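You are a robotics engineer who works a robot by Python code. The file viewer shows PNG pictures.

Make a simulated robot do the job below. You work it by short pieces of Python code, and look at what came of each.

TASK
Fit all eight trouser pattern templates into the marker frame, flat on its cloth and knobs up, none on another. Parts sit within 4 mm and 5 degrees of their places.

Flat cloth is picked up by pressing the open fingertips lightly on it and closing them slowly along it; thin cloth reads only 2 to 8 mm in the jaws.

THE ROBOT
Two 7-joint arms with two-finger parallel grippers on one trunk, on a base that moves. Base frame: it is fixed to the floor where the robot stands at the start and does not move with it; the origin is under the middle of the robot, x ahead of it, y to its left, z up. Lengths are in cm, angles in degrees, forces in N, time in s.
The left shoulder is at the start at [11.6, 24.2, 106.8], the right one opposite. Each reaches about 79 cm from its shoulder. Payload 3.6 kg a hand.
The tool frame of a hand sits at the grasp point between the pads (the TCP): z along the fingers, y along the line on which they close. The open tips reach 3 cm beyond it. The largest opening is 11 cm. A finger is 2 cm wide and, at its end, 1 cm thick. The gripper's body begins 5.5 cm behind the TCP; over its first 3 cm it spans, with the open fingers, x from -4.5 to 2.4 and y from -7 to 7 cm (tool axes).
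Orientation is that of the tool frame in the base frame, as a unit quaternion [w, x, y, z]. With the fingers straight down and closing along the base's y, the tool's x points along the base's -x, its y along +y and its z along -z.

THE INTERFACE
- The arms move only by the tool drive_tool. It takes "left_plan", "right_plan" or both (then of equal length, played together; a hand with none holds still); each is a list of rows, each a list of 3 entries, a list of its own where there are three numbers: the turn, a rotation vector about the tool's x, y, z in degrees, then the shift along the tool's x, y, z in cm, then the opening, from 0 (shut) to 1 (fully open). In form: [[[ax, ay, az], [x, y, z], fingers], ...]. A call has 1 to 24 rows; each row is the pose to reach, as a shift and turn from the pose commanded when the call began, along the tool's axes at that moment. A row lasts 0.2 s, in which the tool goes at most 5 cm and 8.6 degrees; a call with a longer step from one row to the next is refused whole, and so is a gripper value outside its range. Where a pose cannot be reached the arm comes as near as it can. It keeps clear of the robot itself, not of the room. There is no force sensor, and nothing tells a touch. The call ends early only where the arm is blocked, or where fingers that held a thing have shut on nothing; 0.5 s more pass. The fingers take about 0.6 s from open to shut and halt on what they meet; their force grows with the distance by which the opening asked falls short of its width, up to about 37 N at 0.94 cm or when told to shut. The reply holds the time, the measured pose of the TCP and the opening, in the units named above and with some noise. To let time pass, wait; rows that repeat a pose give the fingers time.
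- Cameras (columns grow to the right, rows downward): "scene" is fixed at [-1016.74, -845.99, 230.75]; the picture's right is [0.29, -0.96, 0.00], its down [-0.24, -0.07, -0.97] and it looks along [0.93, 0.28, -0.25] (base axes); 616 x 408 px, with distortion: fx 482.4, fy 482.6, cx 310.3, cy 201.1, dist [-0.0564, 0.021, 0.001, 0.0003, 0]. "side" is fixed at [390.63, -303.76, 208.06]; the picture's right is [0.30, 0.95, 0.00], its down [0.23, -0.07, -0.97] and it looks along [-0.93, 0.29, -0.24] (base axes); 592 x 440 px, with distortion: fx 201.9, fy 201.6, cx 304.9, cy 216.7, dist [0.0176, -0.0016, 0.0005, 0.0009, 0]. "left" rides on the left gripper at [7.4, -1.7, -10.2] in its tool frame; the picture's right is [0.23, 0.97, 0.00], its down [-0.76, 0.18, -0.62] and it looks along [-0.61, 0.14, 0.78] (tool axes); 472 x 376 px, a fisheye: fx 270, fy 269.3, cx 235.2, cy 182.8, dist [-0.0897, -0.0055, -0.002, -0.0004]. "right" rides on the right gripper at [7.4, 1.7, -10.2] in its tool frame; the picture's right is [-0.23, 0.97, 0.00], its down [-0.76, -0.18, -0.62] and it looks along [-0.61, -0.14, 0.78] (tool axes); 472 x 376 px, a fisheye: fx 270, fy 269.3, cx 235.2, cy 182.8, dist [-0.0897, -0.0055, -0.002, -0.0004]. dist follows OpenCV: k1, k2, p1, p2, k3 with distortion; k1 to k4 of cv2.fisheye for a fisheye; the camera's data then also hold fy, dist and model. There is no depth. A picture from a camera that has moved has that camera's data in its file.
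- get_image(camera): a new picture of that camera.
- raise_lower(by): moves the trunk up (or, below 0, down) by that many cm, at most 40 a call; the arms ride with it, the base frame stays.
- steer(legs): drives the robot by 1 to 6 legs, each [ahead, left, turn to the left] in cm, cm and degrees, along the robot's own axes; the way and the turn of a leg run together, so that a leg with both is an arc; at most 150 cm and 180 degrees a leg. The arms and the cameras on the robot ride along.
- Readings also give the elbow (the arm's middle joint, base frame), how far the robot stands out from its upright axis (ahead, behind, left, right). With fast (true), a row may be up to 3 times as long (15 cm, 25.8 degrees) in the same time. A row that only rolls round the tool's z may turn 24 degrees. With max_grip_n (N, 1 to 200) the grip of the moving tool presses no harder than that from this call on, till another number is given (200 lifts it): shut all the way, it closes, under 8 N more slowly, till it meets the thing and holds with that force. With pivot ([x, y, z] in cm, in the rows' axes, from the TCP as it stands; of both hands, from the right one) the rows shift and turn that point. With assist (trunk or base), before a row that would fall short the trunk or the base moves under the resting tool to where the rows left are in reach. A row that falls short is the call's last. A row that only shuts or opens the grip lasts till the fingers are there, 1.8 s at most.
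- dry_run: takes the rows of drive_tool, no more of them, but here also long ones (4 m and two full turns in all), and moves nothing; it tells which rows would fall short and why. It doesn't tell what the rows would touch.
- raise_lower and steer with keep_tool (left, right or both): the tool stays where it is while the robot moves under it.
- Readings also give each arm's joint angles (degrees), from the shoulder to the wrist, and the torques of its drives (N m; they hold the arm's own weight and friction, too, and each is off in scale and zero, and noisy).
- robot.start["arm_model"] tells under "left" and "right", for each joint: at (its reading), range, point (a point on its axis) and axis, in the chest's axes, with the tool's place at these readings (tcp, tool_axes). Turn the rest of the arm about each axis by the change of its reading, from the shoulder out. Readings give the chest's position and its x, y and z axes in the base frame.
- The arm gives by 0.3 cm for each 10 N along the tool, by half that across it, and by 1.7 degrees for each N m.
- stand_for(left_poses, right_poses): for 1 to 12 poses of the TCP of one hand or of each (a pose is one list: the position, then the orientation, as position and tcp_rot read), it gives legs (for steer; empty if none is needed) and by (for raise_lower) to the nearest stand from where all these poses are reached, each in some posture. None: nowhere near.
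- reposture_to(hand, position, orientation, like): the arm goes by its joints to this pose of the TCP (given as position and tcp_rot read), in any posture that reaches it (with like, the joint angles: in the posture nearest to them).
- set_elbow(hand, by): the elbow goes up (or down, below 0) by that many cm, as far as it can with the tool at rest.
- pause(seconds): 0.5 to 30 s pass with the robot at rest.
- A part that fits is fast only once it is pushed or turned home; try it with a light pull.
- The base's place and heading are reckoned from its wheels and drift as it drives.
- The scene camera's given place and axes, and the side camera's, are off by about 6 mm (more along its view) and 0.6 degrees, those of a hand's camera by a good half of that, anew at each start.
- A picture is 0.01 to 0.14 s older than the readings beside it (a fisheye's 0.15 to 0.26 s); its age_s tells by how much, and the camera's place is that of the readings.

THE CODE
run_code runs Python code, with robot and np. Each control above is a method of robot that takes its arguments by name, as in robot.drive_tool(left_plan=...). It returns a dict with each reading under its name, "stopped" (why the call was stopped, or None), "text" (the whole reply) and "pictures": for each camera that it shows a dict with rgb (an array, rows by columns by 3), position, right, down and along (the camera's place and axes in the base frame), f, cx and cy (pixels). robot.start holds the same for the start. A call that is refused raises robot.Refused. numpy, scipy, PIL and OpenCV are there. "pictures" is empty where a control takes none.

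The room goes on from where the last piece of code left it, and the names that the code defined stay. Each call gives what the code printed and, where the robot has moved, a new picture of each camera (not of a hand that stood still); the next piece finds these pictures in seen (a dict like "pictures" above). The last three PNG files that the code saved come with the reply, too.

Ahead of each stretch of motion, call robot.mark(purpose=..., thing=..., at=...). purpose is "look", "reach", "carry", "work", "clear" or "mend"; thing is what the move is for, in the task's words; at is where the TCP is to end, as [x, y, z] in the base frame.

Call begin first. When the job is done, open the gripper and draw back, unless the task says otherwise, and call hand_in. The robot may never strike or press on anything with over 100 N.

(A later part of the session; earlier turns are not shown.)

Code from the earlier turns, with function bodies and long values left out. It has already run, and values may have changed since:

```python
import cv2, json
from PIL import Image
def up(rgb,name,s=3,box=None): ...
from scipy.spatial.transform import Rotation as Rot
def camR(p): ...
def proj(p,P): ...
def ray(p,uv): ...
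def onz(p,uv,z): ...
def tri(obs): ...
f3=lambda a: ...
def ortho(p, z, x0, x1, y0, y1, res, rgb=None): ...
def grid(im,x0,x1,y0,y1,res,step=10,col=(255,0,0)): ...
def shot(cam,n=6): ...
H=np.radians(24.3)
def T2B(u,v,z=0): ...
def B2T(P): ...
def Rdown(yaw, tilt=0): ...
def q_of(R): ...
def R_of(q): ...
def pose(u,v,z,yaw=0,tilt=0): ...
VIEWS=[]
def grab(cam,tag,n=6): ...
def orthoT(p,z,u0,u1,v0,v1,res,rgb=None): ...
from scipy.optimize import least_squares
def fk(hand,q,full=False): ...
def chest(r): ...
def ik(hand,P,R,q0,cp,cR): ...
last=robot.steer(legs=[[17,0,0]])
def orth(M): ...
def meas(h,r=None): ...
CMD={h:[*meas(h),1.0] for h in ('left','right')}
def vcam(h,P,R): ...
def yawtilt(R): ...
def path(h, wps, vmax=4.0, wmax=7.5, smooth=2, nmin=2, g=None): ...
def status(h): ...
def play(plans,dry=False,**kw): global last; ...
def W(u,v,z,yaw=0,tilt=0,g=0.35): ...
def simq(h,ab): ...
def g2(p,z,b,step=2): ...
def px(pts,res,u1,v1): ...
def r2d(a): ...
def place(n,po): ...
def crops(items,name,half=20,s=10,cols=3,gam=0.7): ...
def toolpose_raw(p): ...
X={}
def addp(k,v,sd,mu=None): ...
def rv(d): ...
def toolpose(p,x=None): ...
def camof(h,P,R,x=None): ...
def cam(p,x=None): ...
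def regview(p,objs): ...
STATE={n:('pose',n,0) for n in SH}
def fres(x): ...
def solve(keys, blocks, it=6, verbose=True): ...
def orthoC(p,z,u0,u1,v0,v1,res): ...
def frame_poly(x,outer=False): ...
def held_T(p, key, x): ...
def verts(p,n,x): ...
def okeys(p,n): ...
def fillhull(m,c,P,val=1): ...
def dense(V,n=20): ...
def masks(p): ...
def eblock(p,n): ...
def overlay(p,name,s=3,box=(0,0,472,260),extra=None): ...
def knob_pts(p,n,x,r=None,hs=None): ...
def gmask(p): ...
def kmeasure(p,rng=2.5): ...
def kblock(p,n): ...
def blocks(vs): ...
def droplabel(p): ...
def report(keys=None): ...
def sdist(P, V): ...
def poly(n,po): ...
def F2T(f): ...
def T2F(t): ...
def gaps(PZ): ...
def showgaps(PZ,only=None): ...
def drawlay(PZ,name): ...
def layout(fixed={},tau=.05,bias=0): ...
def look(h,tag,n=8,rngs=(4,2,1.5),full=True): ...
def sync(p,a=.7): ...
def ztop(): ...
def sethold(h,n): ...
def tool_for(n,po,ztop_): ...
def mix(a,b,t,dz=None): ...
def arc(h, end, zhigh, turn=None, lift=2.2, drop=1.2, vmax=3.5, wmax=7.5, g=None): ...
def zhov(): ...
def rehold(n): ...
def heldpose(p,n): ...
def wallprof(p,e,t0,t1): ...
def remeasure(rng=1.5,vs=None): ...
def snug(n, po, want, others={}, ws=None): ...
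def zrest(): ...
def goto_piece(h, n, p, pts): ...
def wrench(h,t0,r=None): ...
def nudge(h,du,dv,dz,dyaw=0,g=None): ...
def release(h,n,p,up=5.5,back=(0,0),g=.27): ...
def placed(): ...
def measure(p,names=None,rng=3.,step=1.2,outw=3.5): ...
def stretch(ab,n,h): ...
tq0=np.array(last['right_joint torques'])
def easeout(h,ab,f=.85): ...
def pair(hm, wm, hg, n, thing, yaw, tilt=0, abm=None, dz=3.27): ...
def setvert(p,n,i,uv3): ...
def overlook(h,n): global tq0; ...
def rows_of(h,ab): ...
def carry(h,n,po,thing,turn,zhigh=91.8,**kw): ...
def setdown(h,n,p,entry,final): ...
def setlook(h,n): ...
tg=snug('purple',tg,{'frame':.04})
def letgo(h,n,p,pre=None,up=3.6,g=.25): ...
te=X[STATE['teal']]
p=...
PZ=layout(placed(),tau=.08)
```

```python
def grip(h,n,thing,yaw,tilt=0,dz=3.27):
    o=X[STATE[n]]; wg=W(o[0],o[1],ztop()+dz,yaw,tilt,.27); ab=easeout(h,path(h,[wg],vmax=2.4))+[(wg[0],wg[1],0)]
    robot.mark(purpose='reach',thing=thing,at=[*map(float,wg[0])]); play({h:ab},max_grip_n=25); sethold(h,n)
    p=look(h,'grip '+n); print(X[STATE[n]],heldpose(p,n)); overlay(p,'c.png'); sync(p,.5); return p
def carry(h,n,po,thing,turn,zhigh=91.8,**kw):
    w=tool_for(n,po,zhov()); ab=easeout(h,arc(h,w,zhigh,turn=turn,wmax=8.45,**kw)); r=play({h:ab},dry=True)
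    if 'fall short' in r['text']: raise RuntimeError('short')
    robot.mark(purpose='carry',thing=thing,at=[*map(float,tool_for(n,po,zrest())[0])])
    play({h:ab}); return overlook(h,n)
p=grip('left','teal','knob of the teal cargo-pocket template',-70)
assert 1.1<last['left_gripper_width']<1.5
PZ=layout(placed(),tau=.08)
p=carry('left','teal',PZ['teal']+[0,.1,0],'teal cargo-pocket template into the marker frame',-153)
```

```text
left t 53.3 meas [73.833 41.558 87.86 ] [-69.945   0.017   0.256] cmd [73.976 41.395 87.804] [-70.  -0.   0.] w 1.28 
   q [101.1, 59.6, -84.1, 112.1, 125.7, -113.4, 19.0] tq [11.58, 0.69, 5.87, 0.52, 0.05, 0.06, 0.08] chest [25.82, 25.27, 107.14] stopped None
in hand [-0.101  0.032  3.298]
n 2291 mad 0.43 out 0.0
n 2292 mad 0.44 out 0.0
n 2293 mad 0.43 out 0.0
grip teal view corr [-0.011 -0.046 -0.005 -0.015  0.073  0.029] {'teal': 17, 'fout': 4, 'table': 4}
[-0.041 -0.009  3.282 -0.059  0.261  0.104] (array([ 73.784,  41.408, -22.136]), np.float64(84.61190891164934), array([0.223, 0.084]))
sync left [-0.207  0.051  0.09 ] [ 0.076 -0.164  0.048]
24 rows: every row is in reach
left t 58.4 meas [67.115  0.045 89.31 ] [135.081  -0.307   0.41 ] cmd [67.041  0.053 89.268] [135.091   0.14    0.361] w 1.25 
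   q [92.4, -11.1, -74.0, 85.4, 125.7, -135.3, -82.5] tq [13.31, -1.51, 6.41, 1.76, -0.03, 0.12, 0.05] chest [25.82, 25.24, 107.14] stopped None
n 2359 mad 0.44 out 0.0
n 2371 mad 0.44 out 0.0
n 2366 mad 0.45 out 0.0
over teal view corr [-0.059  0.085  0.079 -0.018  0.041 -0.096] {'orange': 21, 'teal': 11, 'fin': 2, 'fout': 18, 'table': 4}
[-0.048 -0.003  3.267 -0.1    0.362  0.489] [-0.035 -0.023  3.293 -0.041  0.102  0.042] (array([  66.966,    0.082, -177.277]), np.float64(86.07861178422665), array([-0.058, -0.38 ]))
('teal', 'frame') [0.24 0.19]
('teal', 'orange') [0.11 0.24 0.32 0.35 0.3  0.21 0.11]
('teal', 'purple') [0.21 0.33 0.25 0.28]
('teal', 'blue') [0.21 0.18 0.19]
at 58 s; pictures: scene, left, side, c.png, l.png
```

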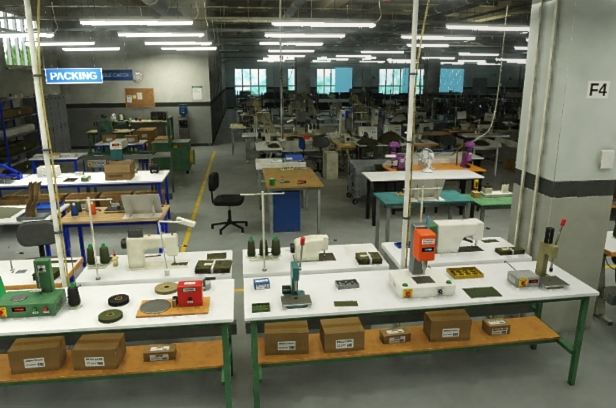

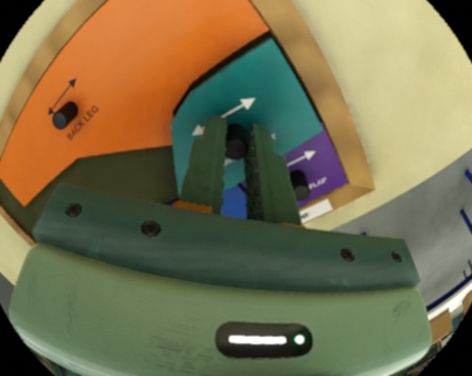

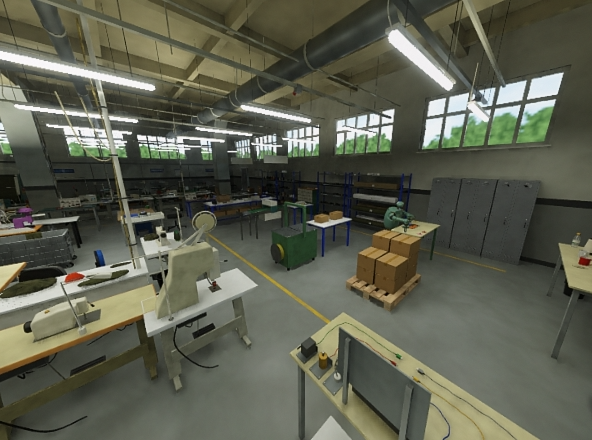

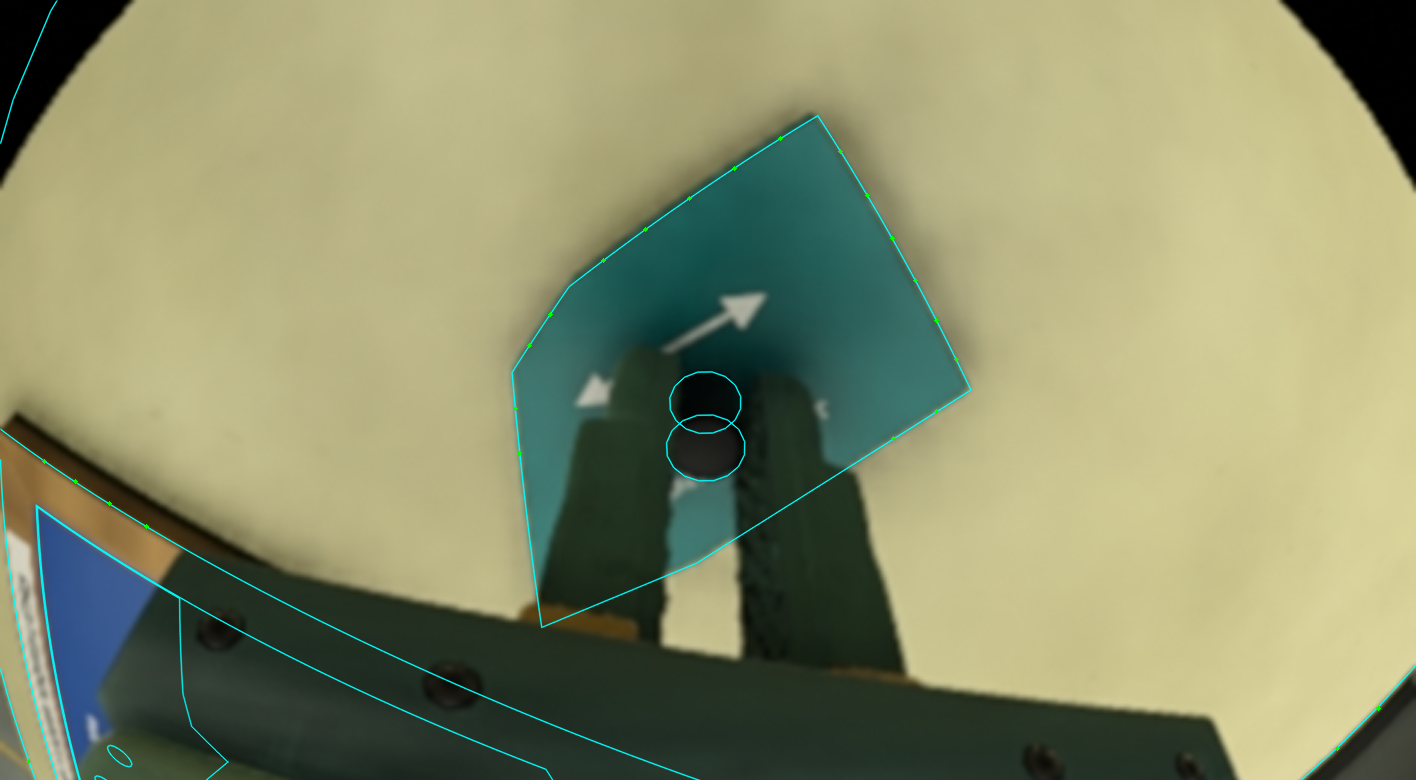

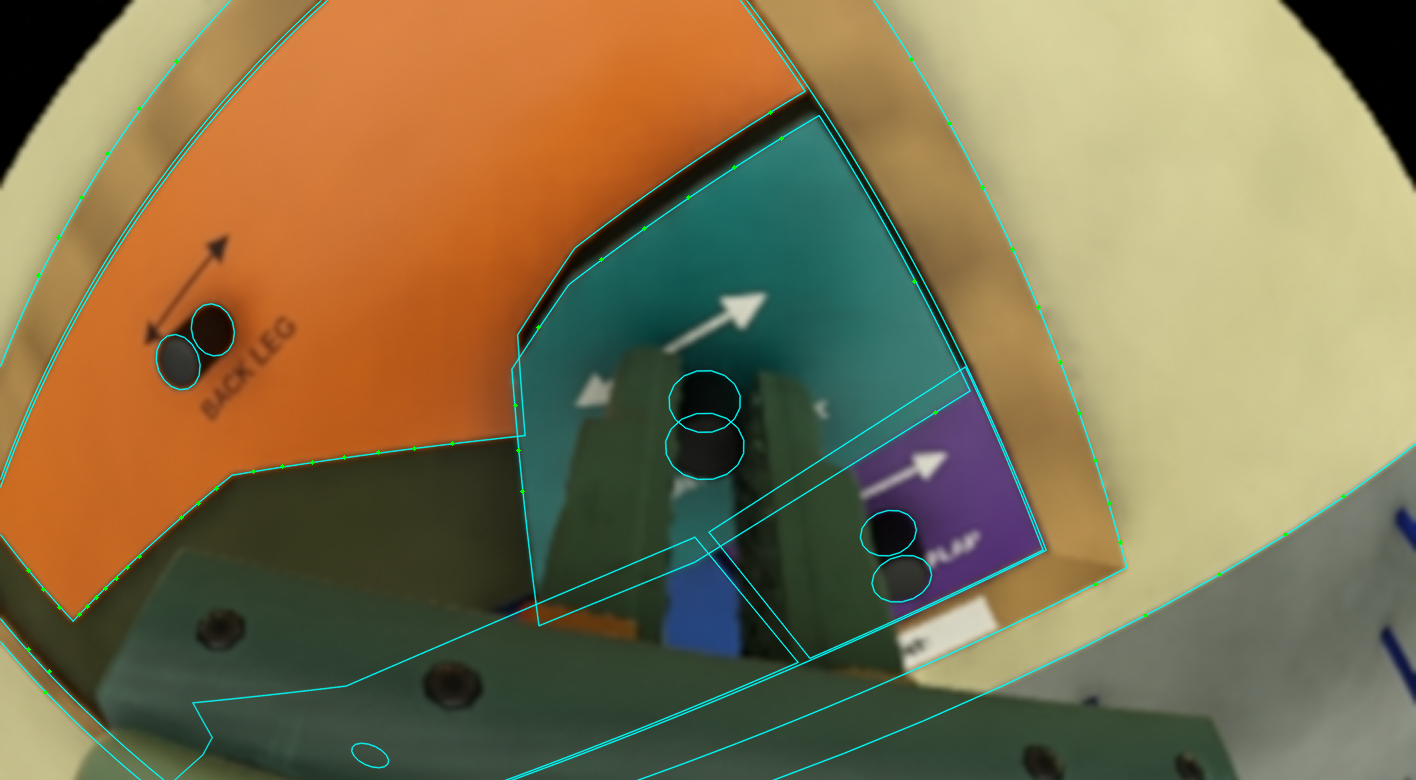

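```python
def best(n,po,tau=.06,fb=-.04,pull=.02):
    oth=placed()
    def f(z):
        G=gaps({n:z,**oth}); return np.concatenate([np.exp(-np.clip(g+(fb if k[1]=='frame' else 0)-.2,-1,2)/(2*tau)) for k,g in G.items() if n in k]+[pull*(z-po)*[10,10,1]])
    z=least_squares(f,po,x_scale=[1,1,10]).x; showgaps({n:z,**oth},n); return z
PZ=layout(placed(),tau=.08)
en=best('teal',PZ['teal']); print(en,PZ['teal'])
p=setdown('left','teal',p,en,PZ['teal']+[0,-.05,0])
```

```text
('teal', 'frame') [0.2  0.17]
('teal', 'orange') [0.13 0.24 0.31 0.33 0.3  0.23 0.14]
('teal', 'purple') [0.21 0.3  0.25 0.26]
('teal', 'blue') [0.23 0.17 0.19]
[ 66.97    0.049 182.816] [ 66.987  -0.021 183.255]
bias [ 0.058 -0.017 -0.104] [0.234 0.343 0.122]
left t 59.7 meas [67.028 -0.025 88.26 ] [135.418   0.093   0.133] cmd [67.066 -0.122 88.092] [135.622   0.449   0.129] w 1.25 
   q [91.2, -11.6, -74.7, 84.6, 124.1, -134.9, -82.9] tq [11.88, -1.56, 5.15, 1.02, -0.19, 0.09, -0.07] chest [25.8, 25.25, 107.15] stopped None
force by hand on world (u,v,z) N [ 1.2 -1.8 -5.2] moment [ 0.08  0.08 -0.12] res [ 0.01  0.22 -0.03  0.21 -0.01  0.01  0.  ]
n 2423 mad 0.44 out 0.0
n 2423 mad 0.44 out 0.0
n 2423 mad 0.44 out 0.0
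set teal view corr [-0.043 -0.037 -0.044  0.009 -0.015  0.014] {'orange': 20, 'fin': 1, 'fout': 17, 'table': 4}
[-0.035 -0.023  3.293 -0.041  0.102  0.042] (array([  67.003,   -0.06 , -176.819]), np.float64(84.98860077226907), array([-0.09 ,  0.113])) 84.90112733768287
('teal', 'frame') [0.07 0.08]
('teal', 'orange') [0.2  0.26 0.27 0.27 0.29 0.25 0.22]
('teal', 'purple') [0.26 0.25 0.25 0.26]
('teal', 'blue') [0.34 0.17 0.21]
at 60 s; pictures: scene, left, side, l.png, c.png
```

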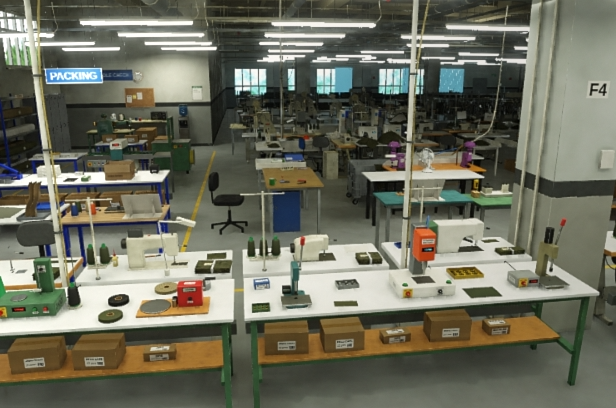

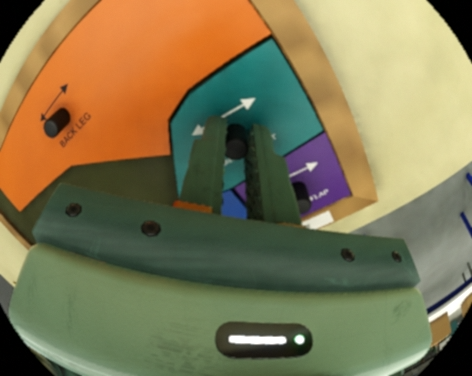

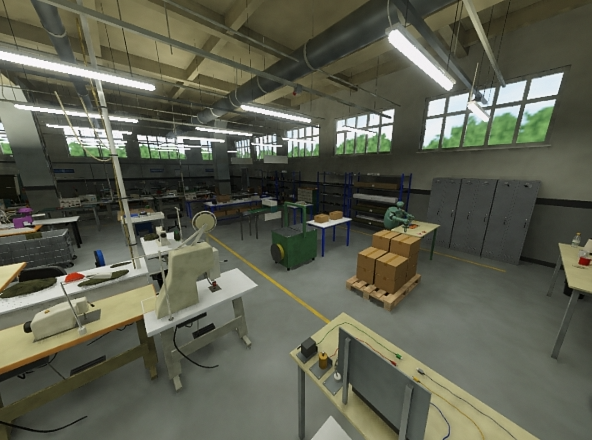

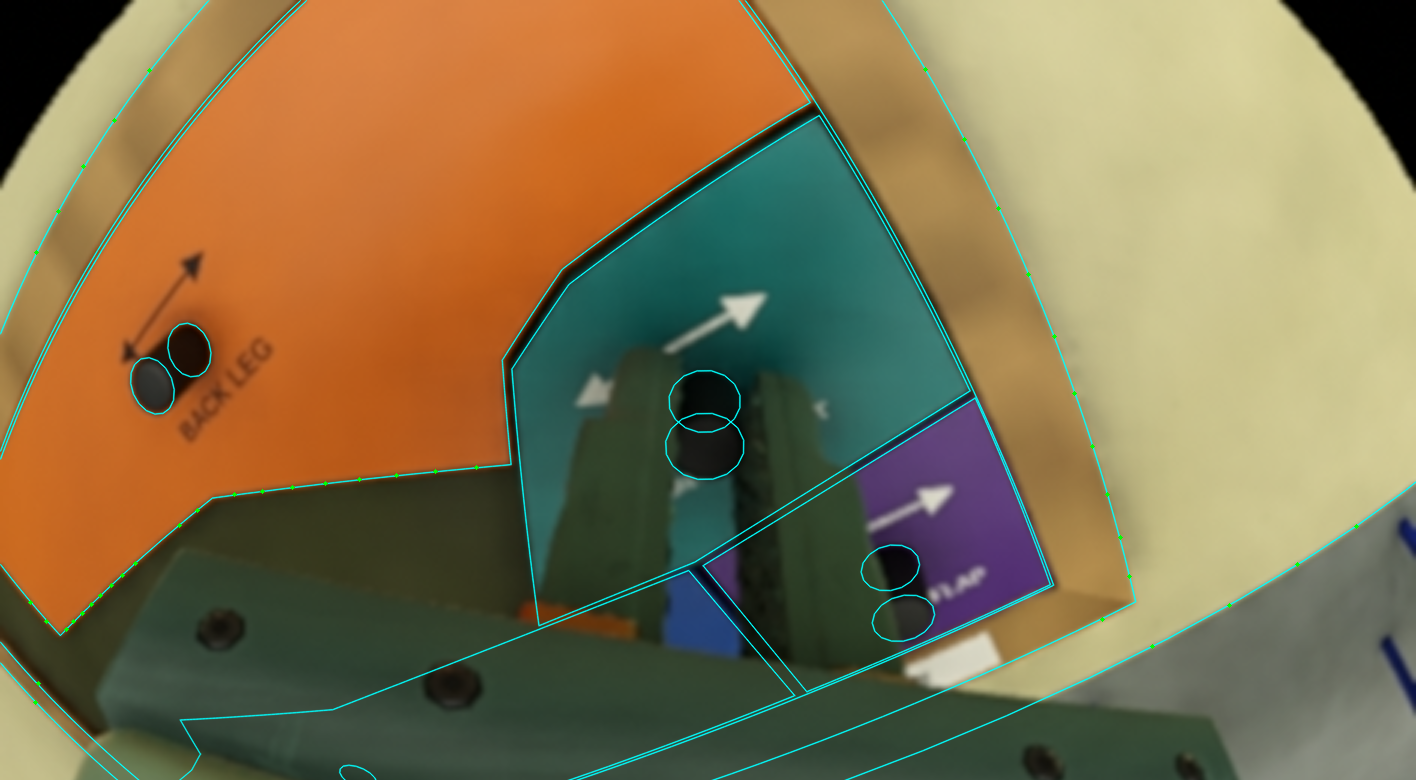

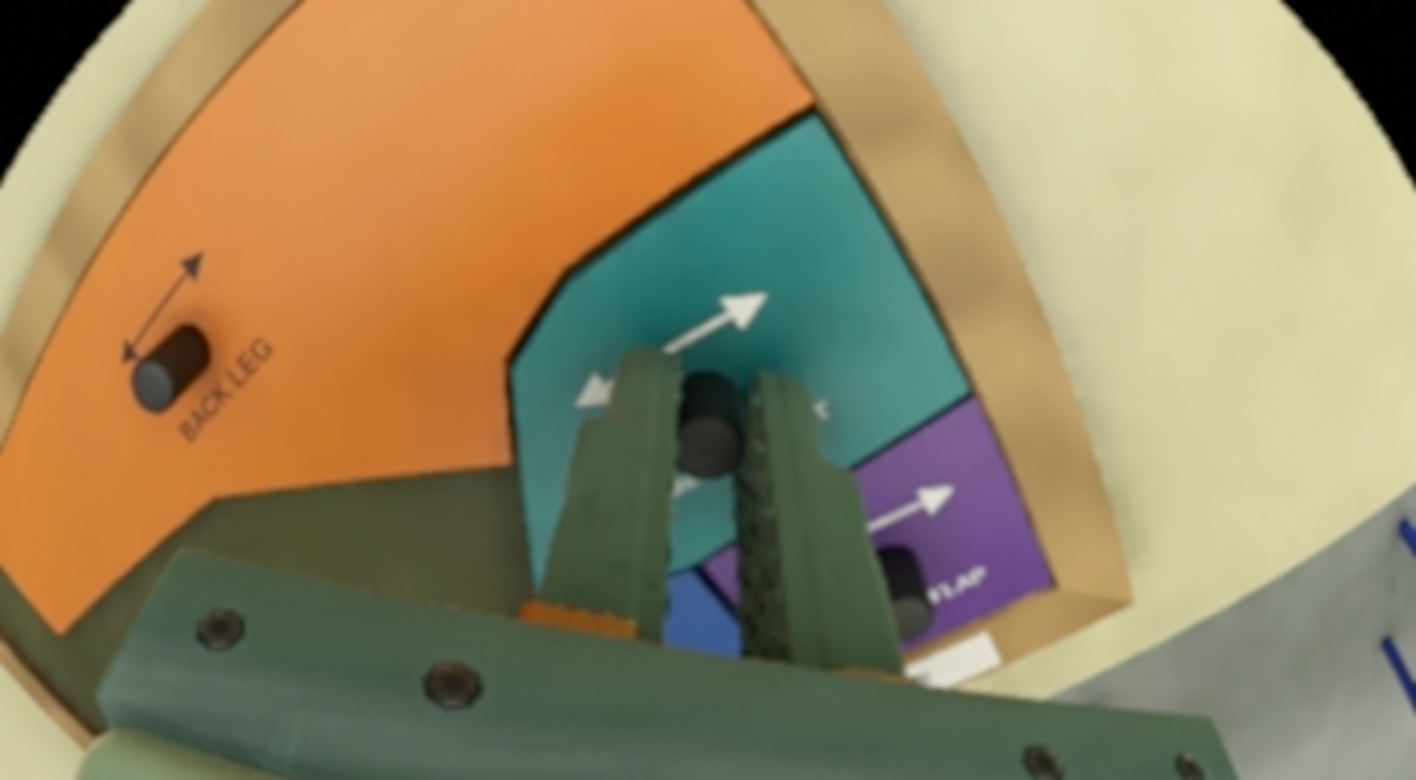

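```python
letgo('left','teal',p)
ye=X[STATE['yellow']]
w=W(ye[0],ye[1],92.5,-85,0,.3); ab=easeout('left',arc('left',w,92.5,turn=140,lift=0,drop=0,vmax=4,wmax=8.3))
r=play({'left':ab},dry=True); assert 'fall short' not in r['text']
robot.mark(purpose='reach',thing='yellow knee-patch template',at=[*map(float,w[0])]); play({'left':ab})
la=look('left','hover yellow'); sync(la); overlay(la,'l.png')
PZ=layout(placed(),tau=.08)
p=carry('right','white',PZ['white']+[-.2,-.03,0],'white pocket-bag template into the marker frame',5,vmax=4)
```

```text
left t 61.6 meas [67.125 -0.102 91.64 ] [135.418   0.093   0.133] cmd [67.066 -0.122 91.692] [135.622   0.449   0.129] w 2.76 
   q [97.0, -11.8, -74.1, 84.1, 130.2, -135.3, -81.4] tq [13.14, -1.82, 6.27, 1.55, -0.07, 0.14, 0.05] chest [25.82, 25.25, 107.14] stopped None
19 rows: every row is in reach
left t 65.8 meas [59.894 61.765 92.41 ] [-85.068   0.215  -0.14 ] cmd [59.683 61.394 92.5  ] [-85.  -0.  -0.] w 3.37 
   q [103.2, 101.6, -79.0, 119.6, 136.0, -120.2, -26.2] tq [3.68, -0.03, 6.38, -0.27, 0.0, 0.02, 0.04] chest [25.77, 25.16, 107.32] stopped None
n 2468 mad 0.44 out 0.0
n 2469 mad 0.44 out 0.0
n 2469 mad 0.44 out 0.0
hover yellow view corr [-0.017 -0.108 -0.1    0.006  0.049 -0.043] {'yellow': 18, 'table': 16}
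sync left [ 0.184  0.205 -0.184] [-0.196  0.143 -0.081]
23 rows: every row is in reach
right t 70.8 meas [74.473 26.523 89.37 ] [-49.593   0.075  -0.335] cmd [74.576 26.625 89.228] [-49.816   0.078  -0.143] w 1.27 
   q [110.1, -14.6, -93.1, 62.2, -118.3, 107.5, -87.5] tq [20.39, 1.28, 5.58, -0.86, -0.04, 0.02, -0.06] chest [25.76, 25.2, 107.3] stopped None
n 2542 mad 0.44 out 0.0
n 2551 mad 0.45 out 0.0
n 2551 mad 0.45 out 0.0
over white view corr [-0.022  0.079  0.043  0.056 -0.005 -0.027] {'orange': 6, 'blue': 19, 'white': 11, 'fin': 3, 'fout': 12, 'table': 13}
[-0.052 -0.008  3.262 -0.011  0.036 -0.224] [-0.041  0.001  3.221  0.028  0.092  0.001] (array([74.484, 26.571,  1.166]), np.float64(86.2127256762603), array([0.227, 0.005]))
('white', 'frame') [0.17 0.4  0.46 0.21]
('white', 'orange') [0.2  0.41 0.4  0.17]
at 71 s; pictures: scene, right, left, side, l.png, r.png
```

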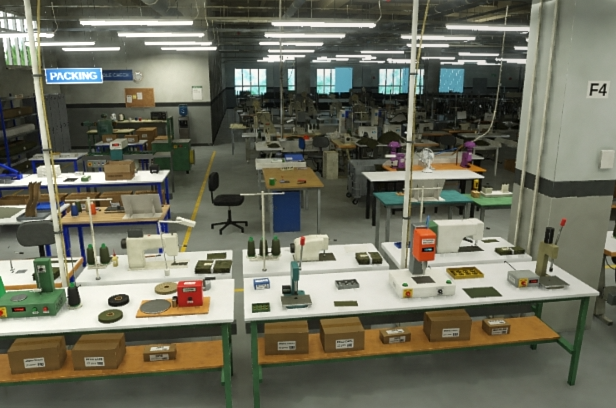

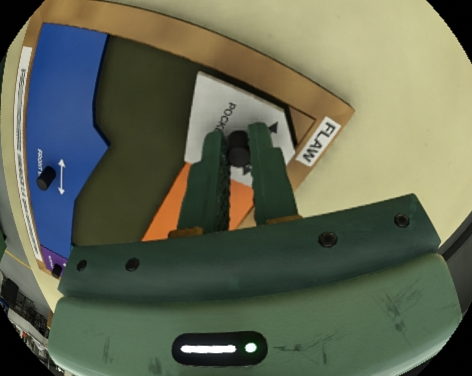

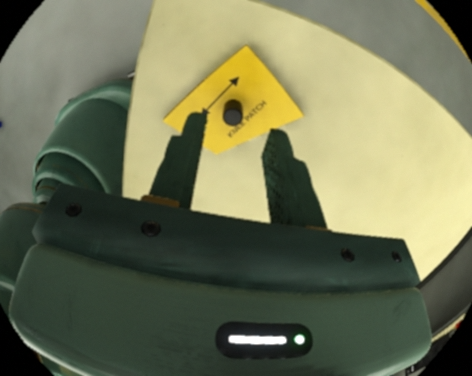

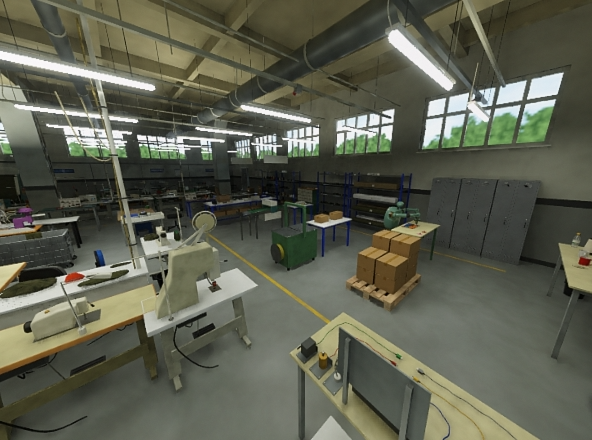

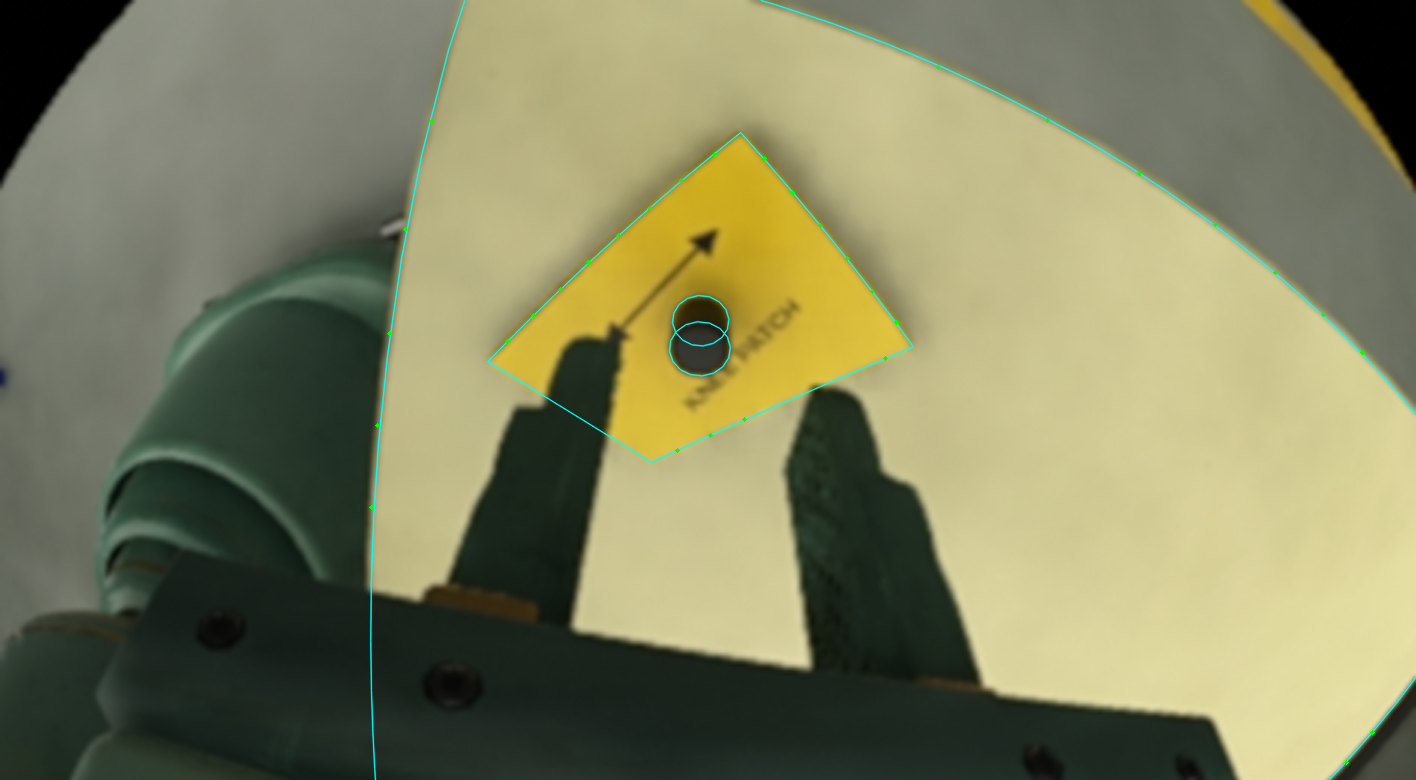

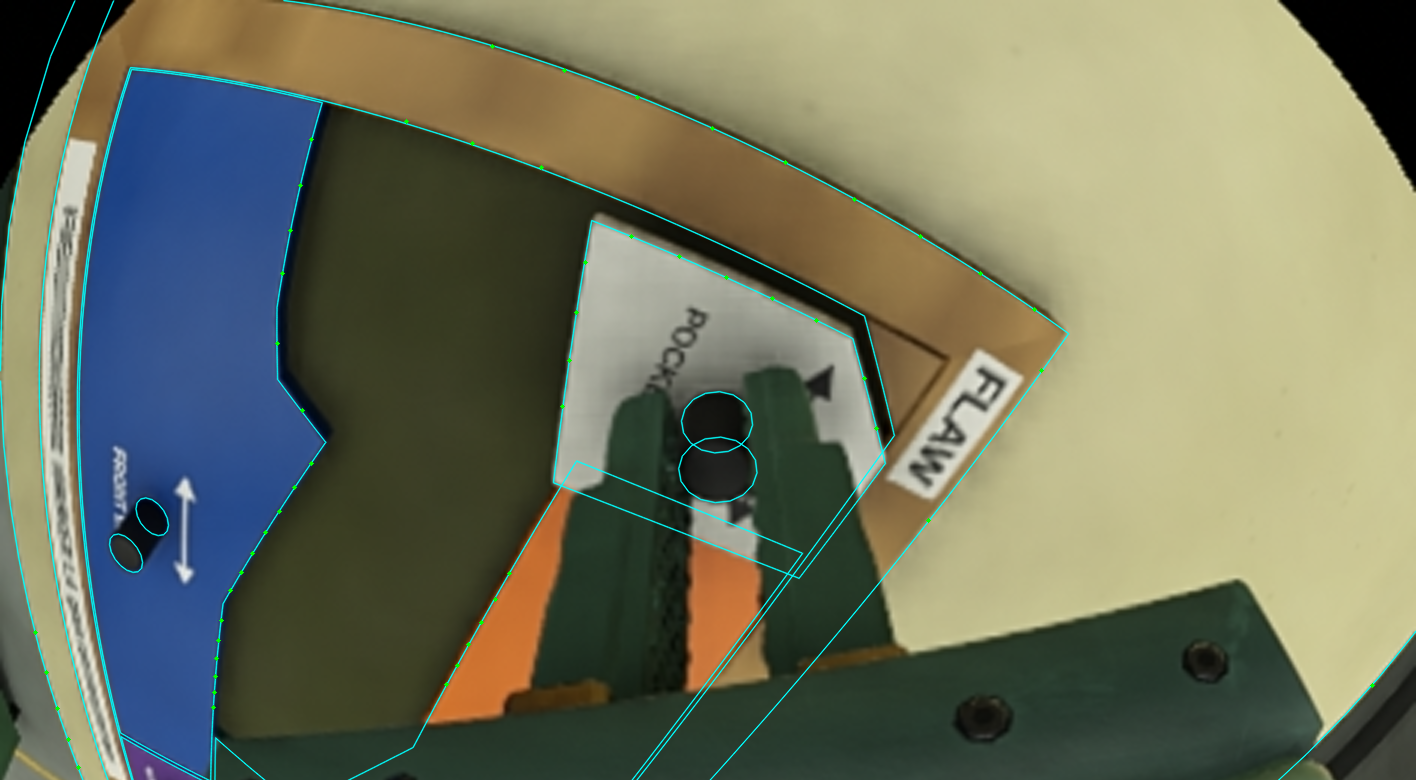

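```python
def setdown(h,n,p,entry,final):
    z=zrest()+.04; entry=np.array(entry,float); final=np.array(final,float)
    ab=goto_piece(h,n,p,[(entry,z+.82),(entry,z+.62),(entry,z+.3),((entry+2*final)/3,z+.17),(final,z+.1),(final,z-.0)])
    play({h:ab}); return setlook(h,n)
hp=heldpose(p,'white')[0]
fin=hp+[.37,.05,-.2]; showgaps({'white':fin,**placed()},'white')
p=setdown('right','white',p,hp+[.08,-.02,-.2],fin)
```

```text
('white', 'frame') [0.11 0.05 0.1  0.15]
('white', 'orange') [0.24 0.22 0.24 0.22]
bias [ 0.106  0.014 -0.206] [ 0.081 -0.153 -0.152]
right t 72.4 meas [74.826 26.649 88.09 ] [-50.066   0.361  -0.035] cmd [74.933 26.676 87.958] [-50.016   0.228   0.027] w 1.27 
   q [108.8, -15.0, -93.9, 61.3, -118.9, 106.2, -86.8] tq [19.94, 0.86, 5.24, -0.25, -0.06, 0.01, 0.03] chest [25.76, 25.19, 107.31] stopped None
force by hand on world (u,v,z) N [-1.   0.5 -1.4] moment [-0.05 -0.25 -0.08] res [-0.09 -0.09  0.03 -0.35  0.01  0.   -0.  ]
n 2619 mad 0.45 out 0.0
n 2622 mad 0.45 out 0.0
n 2621 mad 0.44 out 0.0
set white view corr [-0.045  0.061  0.011  0.051 -0.02  -0.02 ] {'orange': 5, 'blue': 18, 'white': 4, 'fin': 3, 'fout': 13, 'table': 10}
[-0.038 -0.003  3.217  0.035  0.11  -0.079] (array([74.82 , 26.64 ,  0.602]), np.float64(84.9414200581294), array([-0.196, -0.05 ])) 84.9044216261868
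('white', 'frame') [0.11 0.09 0.15 0.1 ]
('white', 'orange') [0.23 0.27 0.23 0.26]
at 72 s; pictures: scene, right, side, r.png, c.png
```

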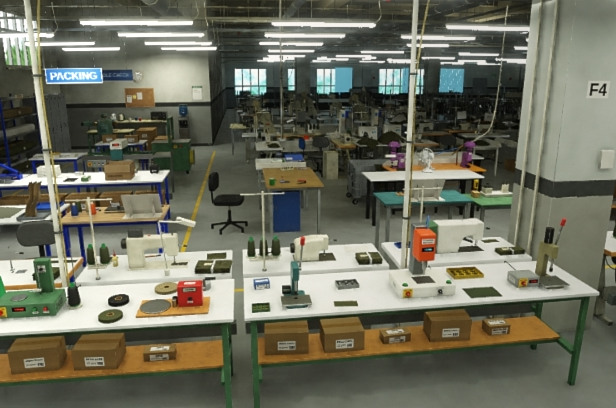

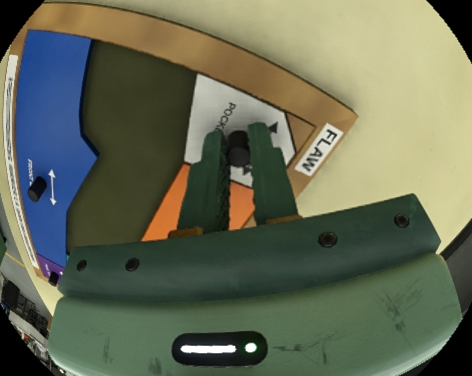

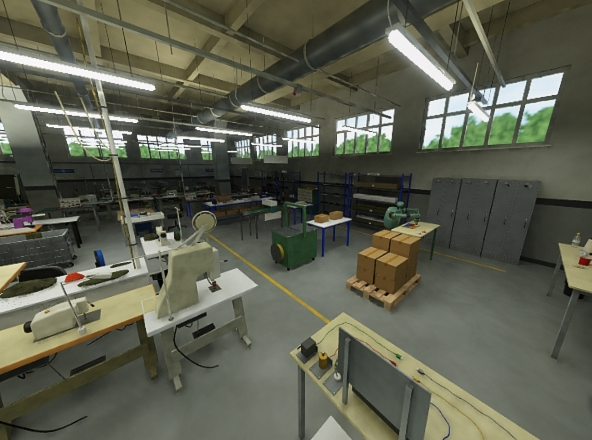

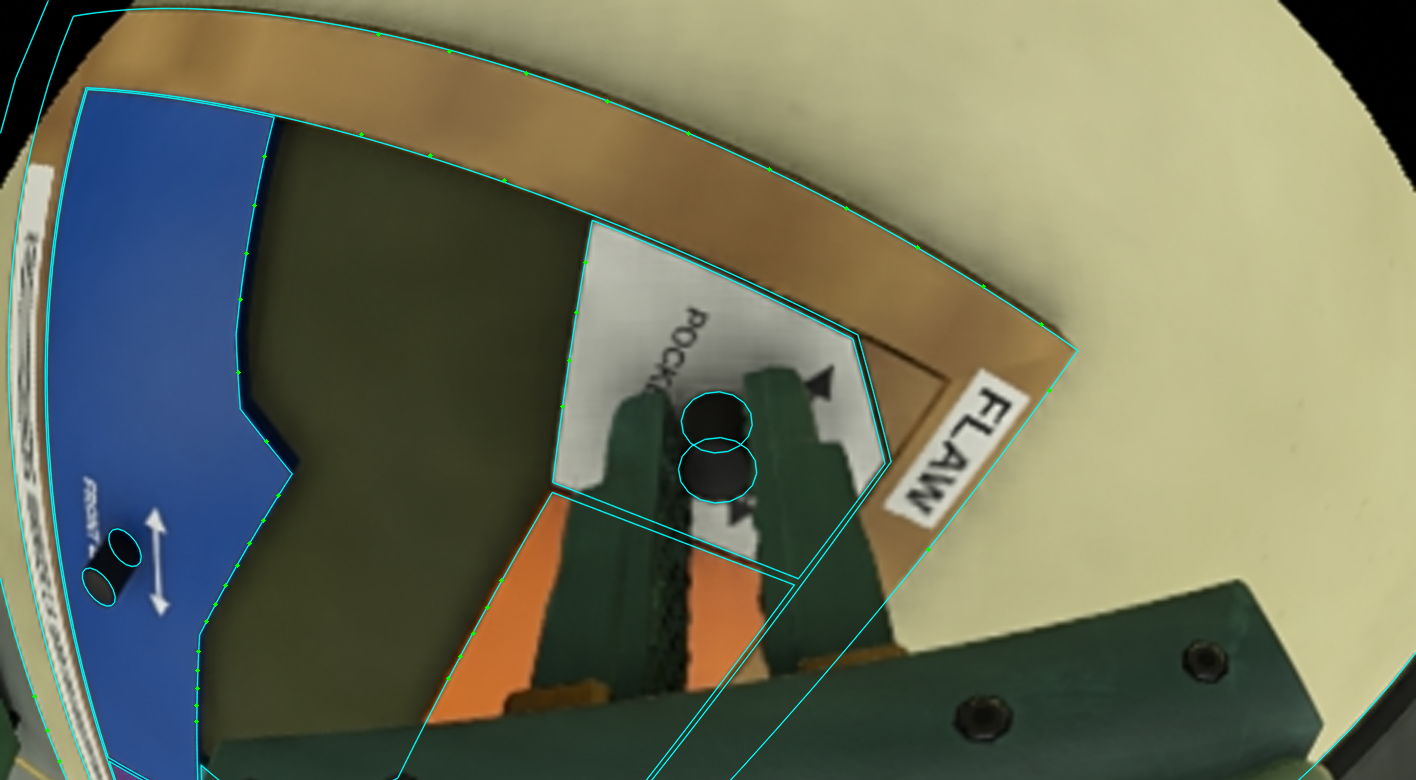

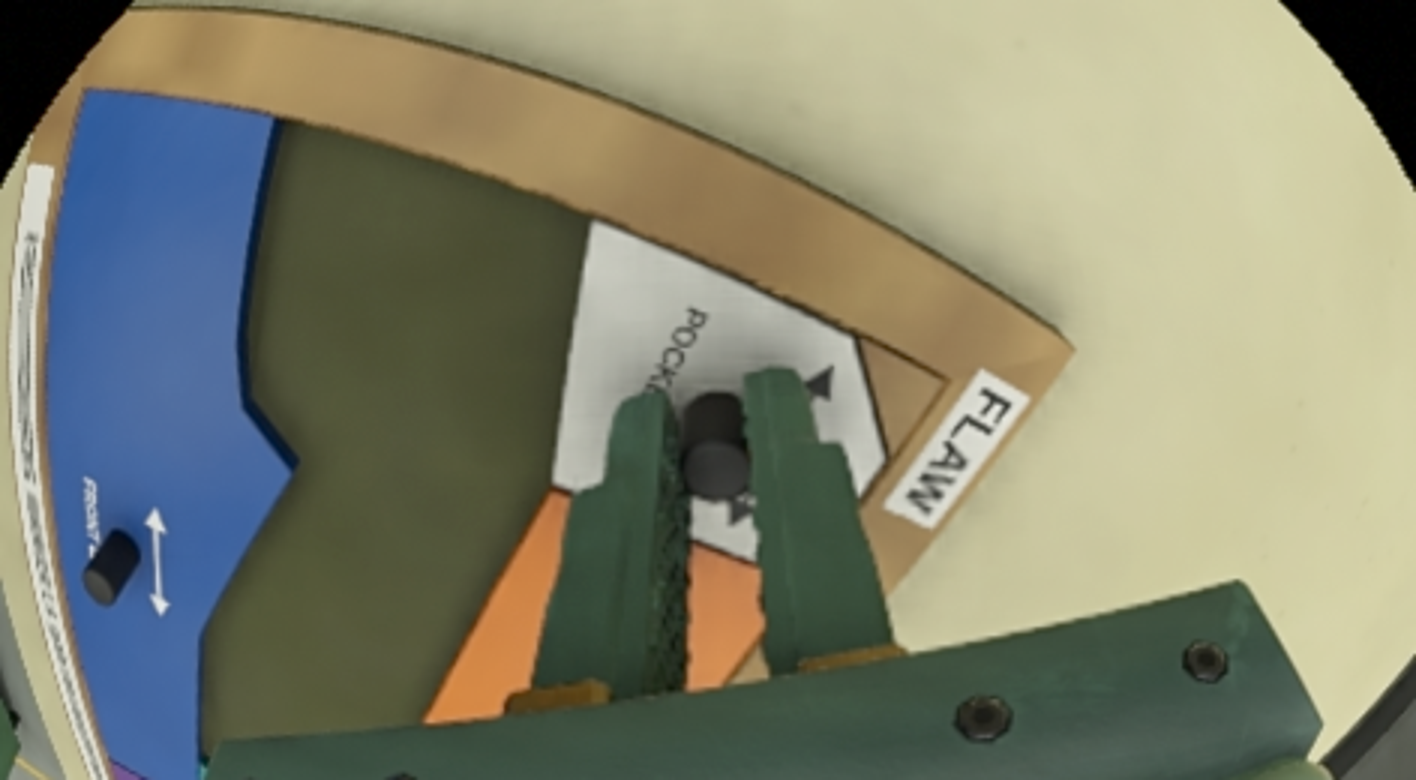

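```python
letgo('right','white',p,(.07,.02,0))
re_=X[STATE['red']]; pk=X[STATE['pink']]; print(re_,pk,last['robot x, y, heading'],last['trunk travel left (down, up)'],last['chest axes'])
for o,yaw in((re_,-10),(pk,-35)):
    for tilt in(0,15,25,32):
        print(o[:2],yaw,tilt,end=' '); play({'right':path('right',[W(o[0],o[1],92,yaw,tilt),W(o[0],o[1],87.8,yaw,tilt)])},dry=True)
print(robot.stand_for(right_poses=[pose(re_[0],re_[1],88,-10),pose(pk[0],pk[1],88,-35)])['text'])
sd=shot('side')
us=np.arange(0,100,0.1); zs=np.arange(145,55,-0.1)
U,Z=np.meshgrid(us,zs); V=np.full_like(U,12.3)
uv=proj(sd,np.stack([U*np.cos(H)-V*np.sin(H),U*np.sin(H)+V*np.cos(H),Z],-1)).astype(np.float32)
im=cv2.remap(sd['rgb'],uv[...,0],uv[...,1],cv2.INTER_CUBIC); im=(255*(im/255.)**0.6).astype(np.uint8)
for u in range(0,100,10):
    c=int(u/.1); cv2.line(im,(c,0),(c,2000),(255,0,0),1); cv2.putText(im,str(u),(c+2,12),0,0.4,(0,255,255),1)
for z in range(60,145,10):
    r=int((145-z)/.1); cv2.line(im,(0,r),(2000,r),(255,0,0),1); cv2.putText(im,str(z),(2,r-2),0,0.4,(0,255,255),1)
Image.fromarray(im).save('s.png')
```

```text
right t 73.9 meas [74.715 26.622 91.61 ] [-50.066   0.361  -0.035] cmd [75.003 26.696 91.558] [-50.016   0.228   0.027] w 2.77 
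   q [113.0, -14.9, -92.6, 61.1, -116.7, 109.1, -88.6] tq [20.22, 1.63, 5.46, -0.75, -0.1, 0.08, 0.02] chest [25.77, 25.21, 107.3] stopped None
[103.659 -11.561 -24.438] [102.869 -30.86  -63.318] [17.2, 21.26, 25.2] [-18.6, 57.7] [[0.874, 0.4051, -0.2683], [-0.4207, 0.9072, -0.0004], [0.2432, 0.1132, 0.9633]]
[103.659 -11.561] -10 0 15 rows: right hand would fall short: row 10, 11, 12, 13, 14, 15 (row 10: joint 7 at its end (1 is at the shoulder); short by 1.4 cm and 1.0 degrees; no clear posture reaches the last pose from here; it does with the base 10.0 cm ahead and 0.0 to the left and the trunk moved by -15.0; with assist the robot looks for a place from which the rows are in reach)
[103.659 -11.561] -10 15 15 rows: right hand would fall short: row 12, 13, 14, 15 (row 12: joint 7 at its end (1 is at the shoulder); short by 1.2 cm and 1.0 degrees; the last pose is in reach with the trunk moved by -10.0 cm; with assist the robot looks for a place from which the rows are in reach)
[103.659 -11.561] -10 25 15 rows: every row is in reach
[103.659 -11.561] -10 32 15 rows: every row is in reach
[102.869 -30.86 ] -35 0 19 rows: right hand would fall short: row 14, 15, 16, 17, 18, 19 (row 14: joint 7 at its end (1 is at the shoulder); short by 2.8 cm and 1.0 degrees; no clear posture reaches the last pose from here; it does with the base 10.0 cm ahead and 0.0 to the left and the trunk moved by -15.0; with assist the robot looks for a place from which the rows are in reach)
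[102.869 -30.86 ] -35 15 19 rows: right hand would fall short: row 16, 17, 18, 19 (row 16: joint 7 at its end (1 is at the shoulder); short by 2.9 cm and 1.0 degrees; the last pose is in reach with the trunk moved by -15.0 cm; with assist the robot looks for a place from which the rows are in reach)
[102.869 -30.86 ] -35 25 19 rows: right hand would fall short: row 17, 18, 19 (row 17: joint 7 at its end (1 is at the shoulder); short by 1.5 cm and 1.0 degrees; the last pose is in reach with the trunk moved by -5.0 cm; with assist the robot looks for a place from which the rows are in reach)
[102.869 -30.86 ] -35 32 19 rows: every row is in reach
legs: [[15.0, -15.0, 0.0], [0.0, 0.0, 30.0]]
by: 10.0
at 74 s; pictures: scene, right, side, s.png
```

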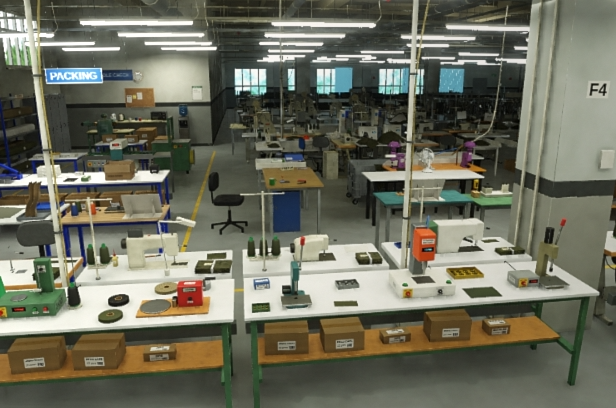

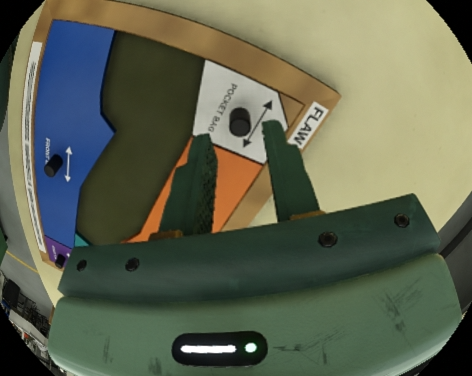

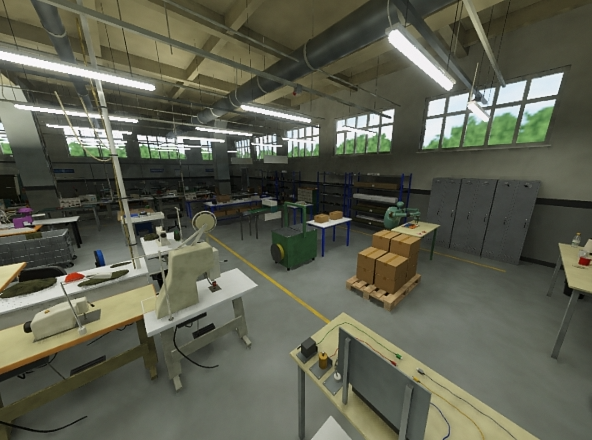

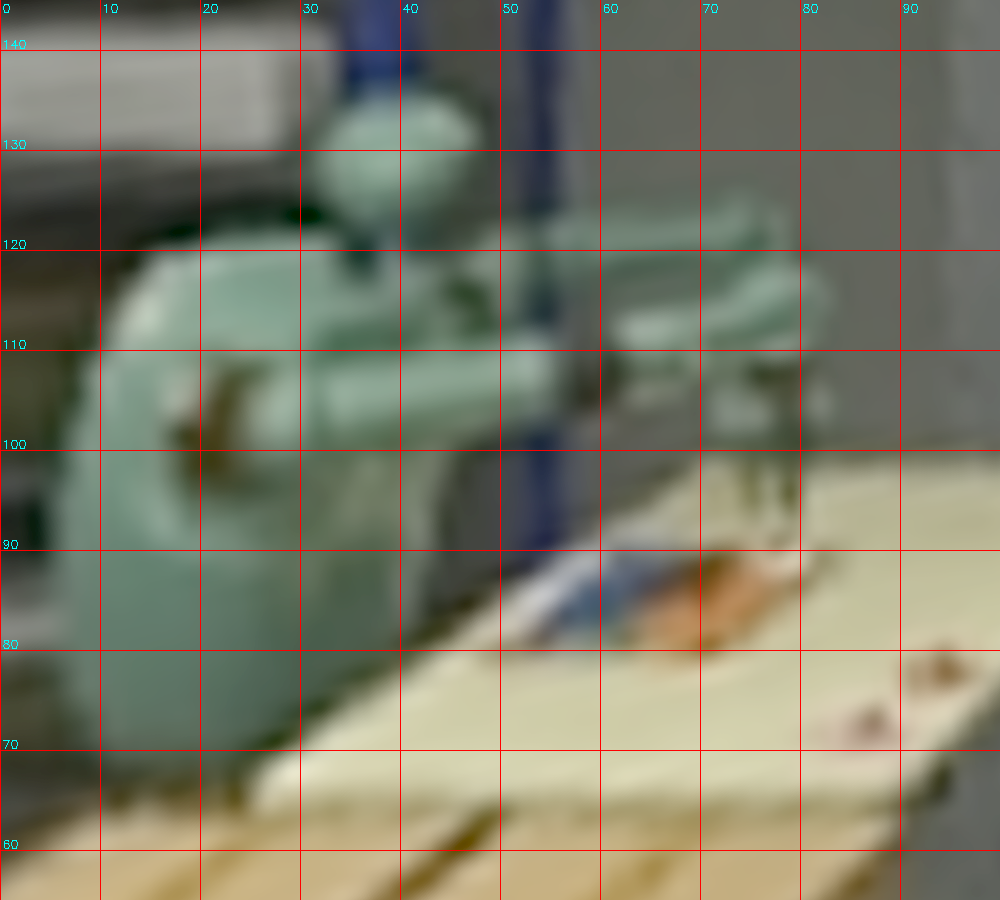

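```python
def simq2(h,wps,du):
    cp,cR=chest(last); cp=cp+T2B(du,0); q=np.array(last[h+'_joint angles'],float); keep=CMD[h]
    for w,turn in wps:
        worst=0
        for P,R,g in arc(h,w,max(92,w[0][2]),turn=turn,lift=0,drop=0,vmax=8,wmax=20)+[w]:
            q,e=ik(h,P,R,q,cp,cR); worst=max(worst,e)
        CMD[h]=list(w); print(h,np.round(B2T(w[0])),np.round(q),round(worst,2))
    CMD[h]=keep
def Wk(u,v,ztip,yaw,tilt,g=.3):
    # pose with the middle of the fingertips at (u,v,ztip)
    R=Rdown(yaw+24.3,tilt); return (T2B(u,v,ztip)-3*R[:,2],R,g)
for t1,t2 in((12,18),(16,22)):
    simq2('right',[(Wk(*re_[:2],89.5,-18,t1),None),(Wk(*re_[:2],85,-18,t1),None),(Wk(68.3,25.5,85.4,-171,t1),-153),(Wk(*pk[:2],89.5,-38,t2),133),(Wk(*pk[:2],85,-38,t2),None),(Wk(67.4,9.8,85.4,27,t2),65)],6)
simq2('left',[(Wk(*ye[:2],84.8,-85,0),None),(Wk(69.2,17.5,85.2,-241,0),-156)],6)
```

```text
right [103. -11.  92.] [ 115.   20. -103.   46. -114.   96. -165.] 0.0
right [103. -11.  88.] [ 110.   21. -103.   47. -115.   91. -162.] 0.0
right [69. 26. 88.] [  92.  -12.  -77.   83. -142.  133.   37.] 0.0
right [102. -30.  92.] [ 115.   37. -104.   45. -119.   91. -159.] 0.0
right [102. -30.  88.] [ 110.   37. -103.   46. -119.   86. -156.] 0.0
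right [67.  9. 88.] [ 115.   21.  -99.  139. -135.   96. -115.] 0.0
right [103. -11.  92.] [ 115.   24. -104.   54. -116.   92. -158.] 0.0
right [103. -11.  88.] [ 111.   24. -103.   55. -117.   87. -155.] 0.0
right [69. 26. 88.] [  92.  -13.  -76.   79. -140.  134.   34.] 0.0
right [102. -30.  92.] [ 116.   40. -106.   53. -121.   88. -152.] 0.0
right [102. -30.  88.] [ 111.   40. -106.   54. -121.   82. -148.] 0.0
right [66.  9. 88.] [ 117.   20. -101.  141. -140.   95. -110.] 0.0
left [60. 61. 88.] [ 109.  114.  -92.  130.  126. -112.  -33.] 0.0
left [69. 17. 88.] [  97.   22.  -81.  123.  129. -122.  -99.] 0.64
at 74 s; pictures: none, as the robot has not moved
```

```python
wr=Wk(re_[0]-1.2,re_[1]+.4,89.6,-18,16)
robot.mark(purpose='reach',thing='red seat-patch template at the far edge',at=[*map(float,wr[0])])
last=robot.steer(legs=[[5,0,0]],keep_tool='left'); print(last['text'])
assert not last['stopped']
STAND=3; addp(('stand',3),np.zeros(3),[.3,.3,.3])
for h in CMD: CMD[h]=[*meas(h),CMD[h][2]]; status(h)
ab=easeout('right',path('right',[wr])); r=play({'right':ab},dry=True); assert 'fall short' not in r['text']
play({'right':ab})
ra=look('right','hover red',rngs=(7,4,2,1.5)); sync(ra); overlay(ra,'r.png'); report([('stand',3)])
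```

```text
t: 75.6
left_position: [29.23, 80.96, 92.37]
left_tcp_rot: [0.001, 0.507, 0.862, -0.001]
left_gripper_width: 3.37
left_joint angles: [105.3, 111.4, -80.1, 127.3, 137.4, -120.6, -28.1]
left_joint torques: [1.4, 0.09, 5.99, -0.26, 0.07, 0.05, -0.02]
left_elbow: [1.49, 74.04, 107.1]
right_position: [61.84, 57.22, 91.68]
right_tcp_rot: [0.003, 0.223, 0.975, -0.001]
right_gripper_width: 2.77
right_joint angles: [113.1, -15.0, -92.7, 60.9, -116.7, 109.2, -88.7]
right_joint torques: [20.7, 1.26, 5.2, -0.77, -0.07, 0.05, -0.01]
right_elbow: [64.36, 28.12, 110.61]
trunk travel left (down, up): [-18.6, 57.7]
robot x, y, heading: [21.72, 23.35, 24.7]
stands out: [56.6, 31.9, 60.3, 30.7]
chest position: [30.49, 27.37, 107.2]
chest axes: [[0.8739, 0.4056, -0.268], [-0.4211, 0.907, -0.0003], [0.243, 0.1132, 0.9634]]
left t 75.6 meas [59.957 61.759 92.37 ] [-85.225   0.157  -0.041] cmd [59.957 61.759 92.37 ] [-85.225   0.157  -0.041] w 3.37 
   q [105.3, 111.4, -80.1, 127.3, 137.4, -120.6, -28.1] tq [1.4, 0.09, 5.99, -0.26, 0.07, 0.05, -0.02] chest [30.49, 27.37, 107.2] stopped None
right t 75.6 meas [79.908 26.702 91.68 ] [-50.066   0.361  -0.035] cmd [79.908 26.702 91.68 ] [-50.066   0.361  -0.035] w 2.77 
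   q [113.1, -15.0, -92.7, 60.9, -116.7, 109.2, -88.7] tq [20.7, 1.26, 5.2, -0.77, -0.07, 0.05, -0.01] chest [30.49, 27.37, 107.2] stopped None
13 rows: every row is in reach
right t 78.6 meas [101.464 -10.9    92.34 ] [-18.04   15.997  -0.069] cmd [101.673 -10.906  92.484] [-18.  16.  -0.] w 3.33 
   q [116.2, 24.4, -104.7, 56.4, -115.9, 91.5, -156.3] tq [26.16, 0.02, 4.69, -1.53, -0.26, -0.19, 0.06] chest [30.49, 27.35, 107.21] stopped None
n 2689 mad 0.44 out 0.0
n 2693 mad 0.44 out 0.0
n 2695 mad 0.44 out 0.0
n 2696 mad 0.44 out 0.0
hover red view corr [ 0.004  0.009 -0.036  0.106  0.02  -0.032] {'red': 17, 'pink': 22, 'table': 16}
sync right [-0.051  0.062 -0.167] [ 0.038  0.062 -0.249]
('stand', 3) [ 0.11   0.224 -0.122] [0.091 0.151 0.099]
at 79 s; pictures: scene, right, side, r.png
```

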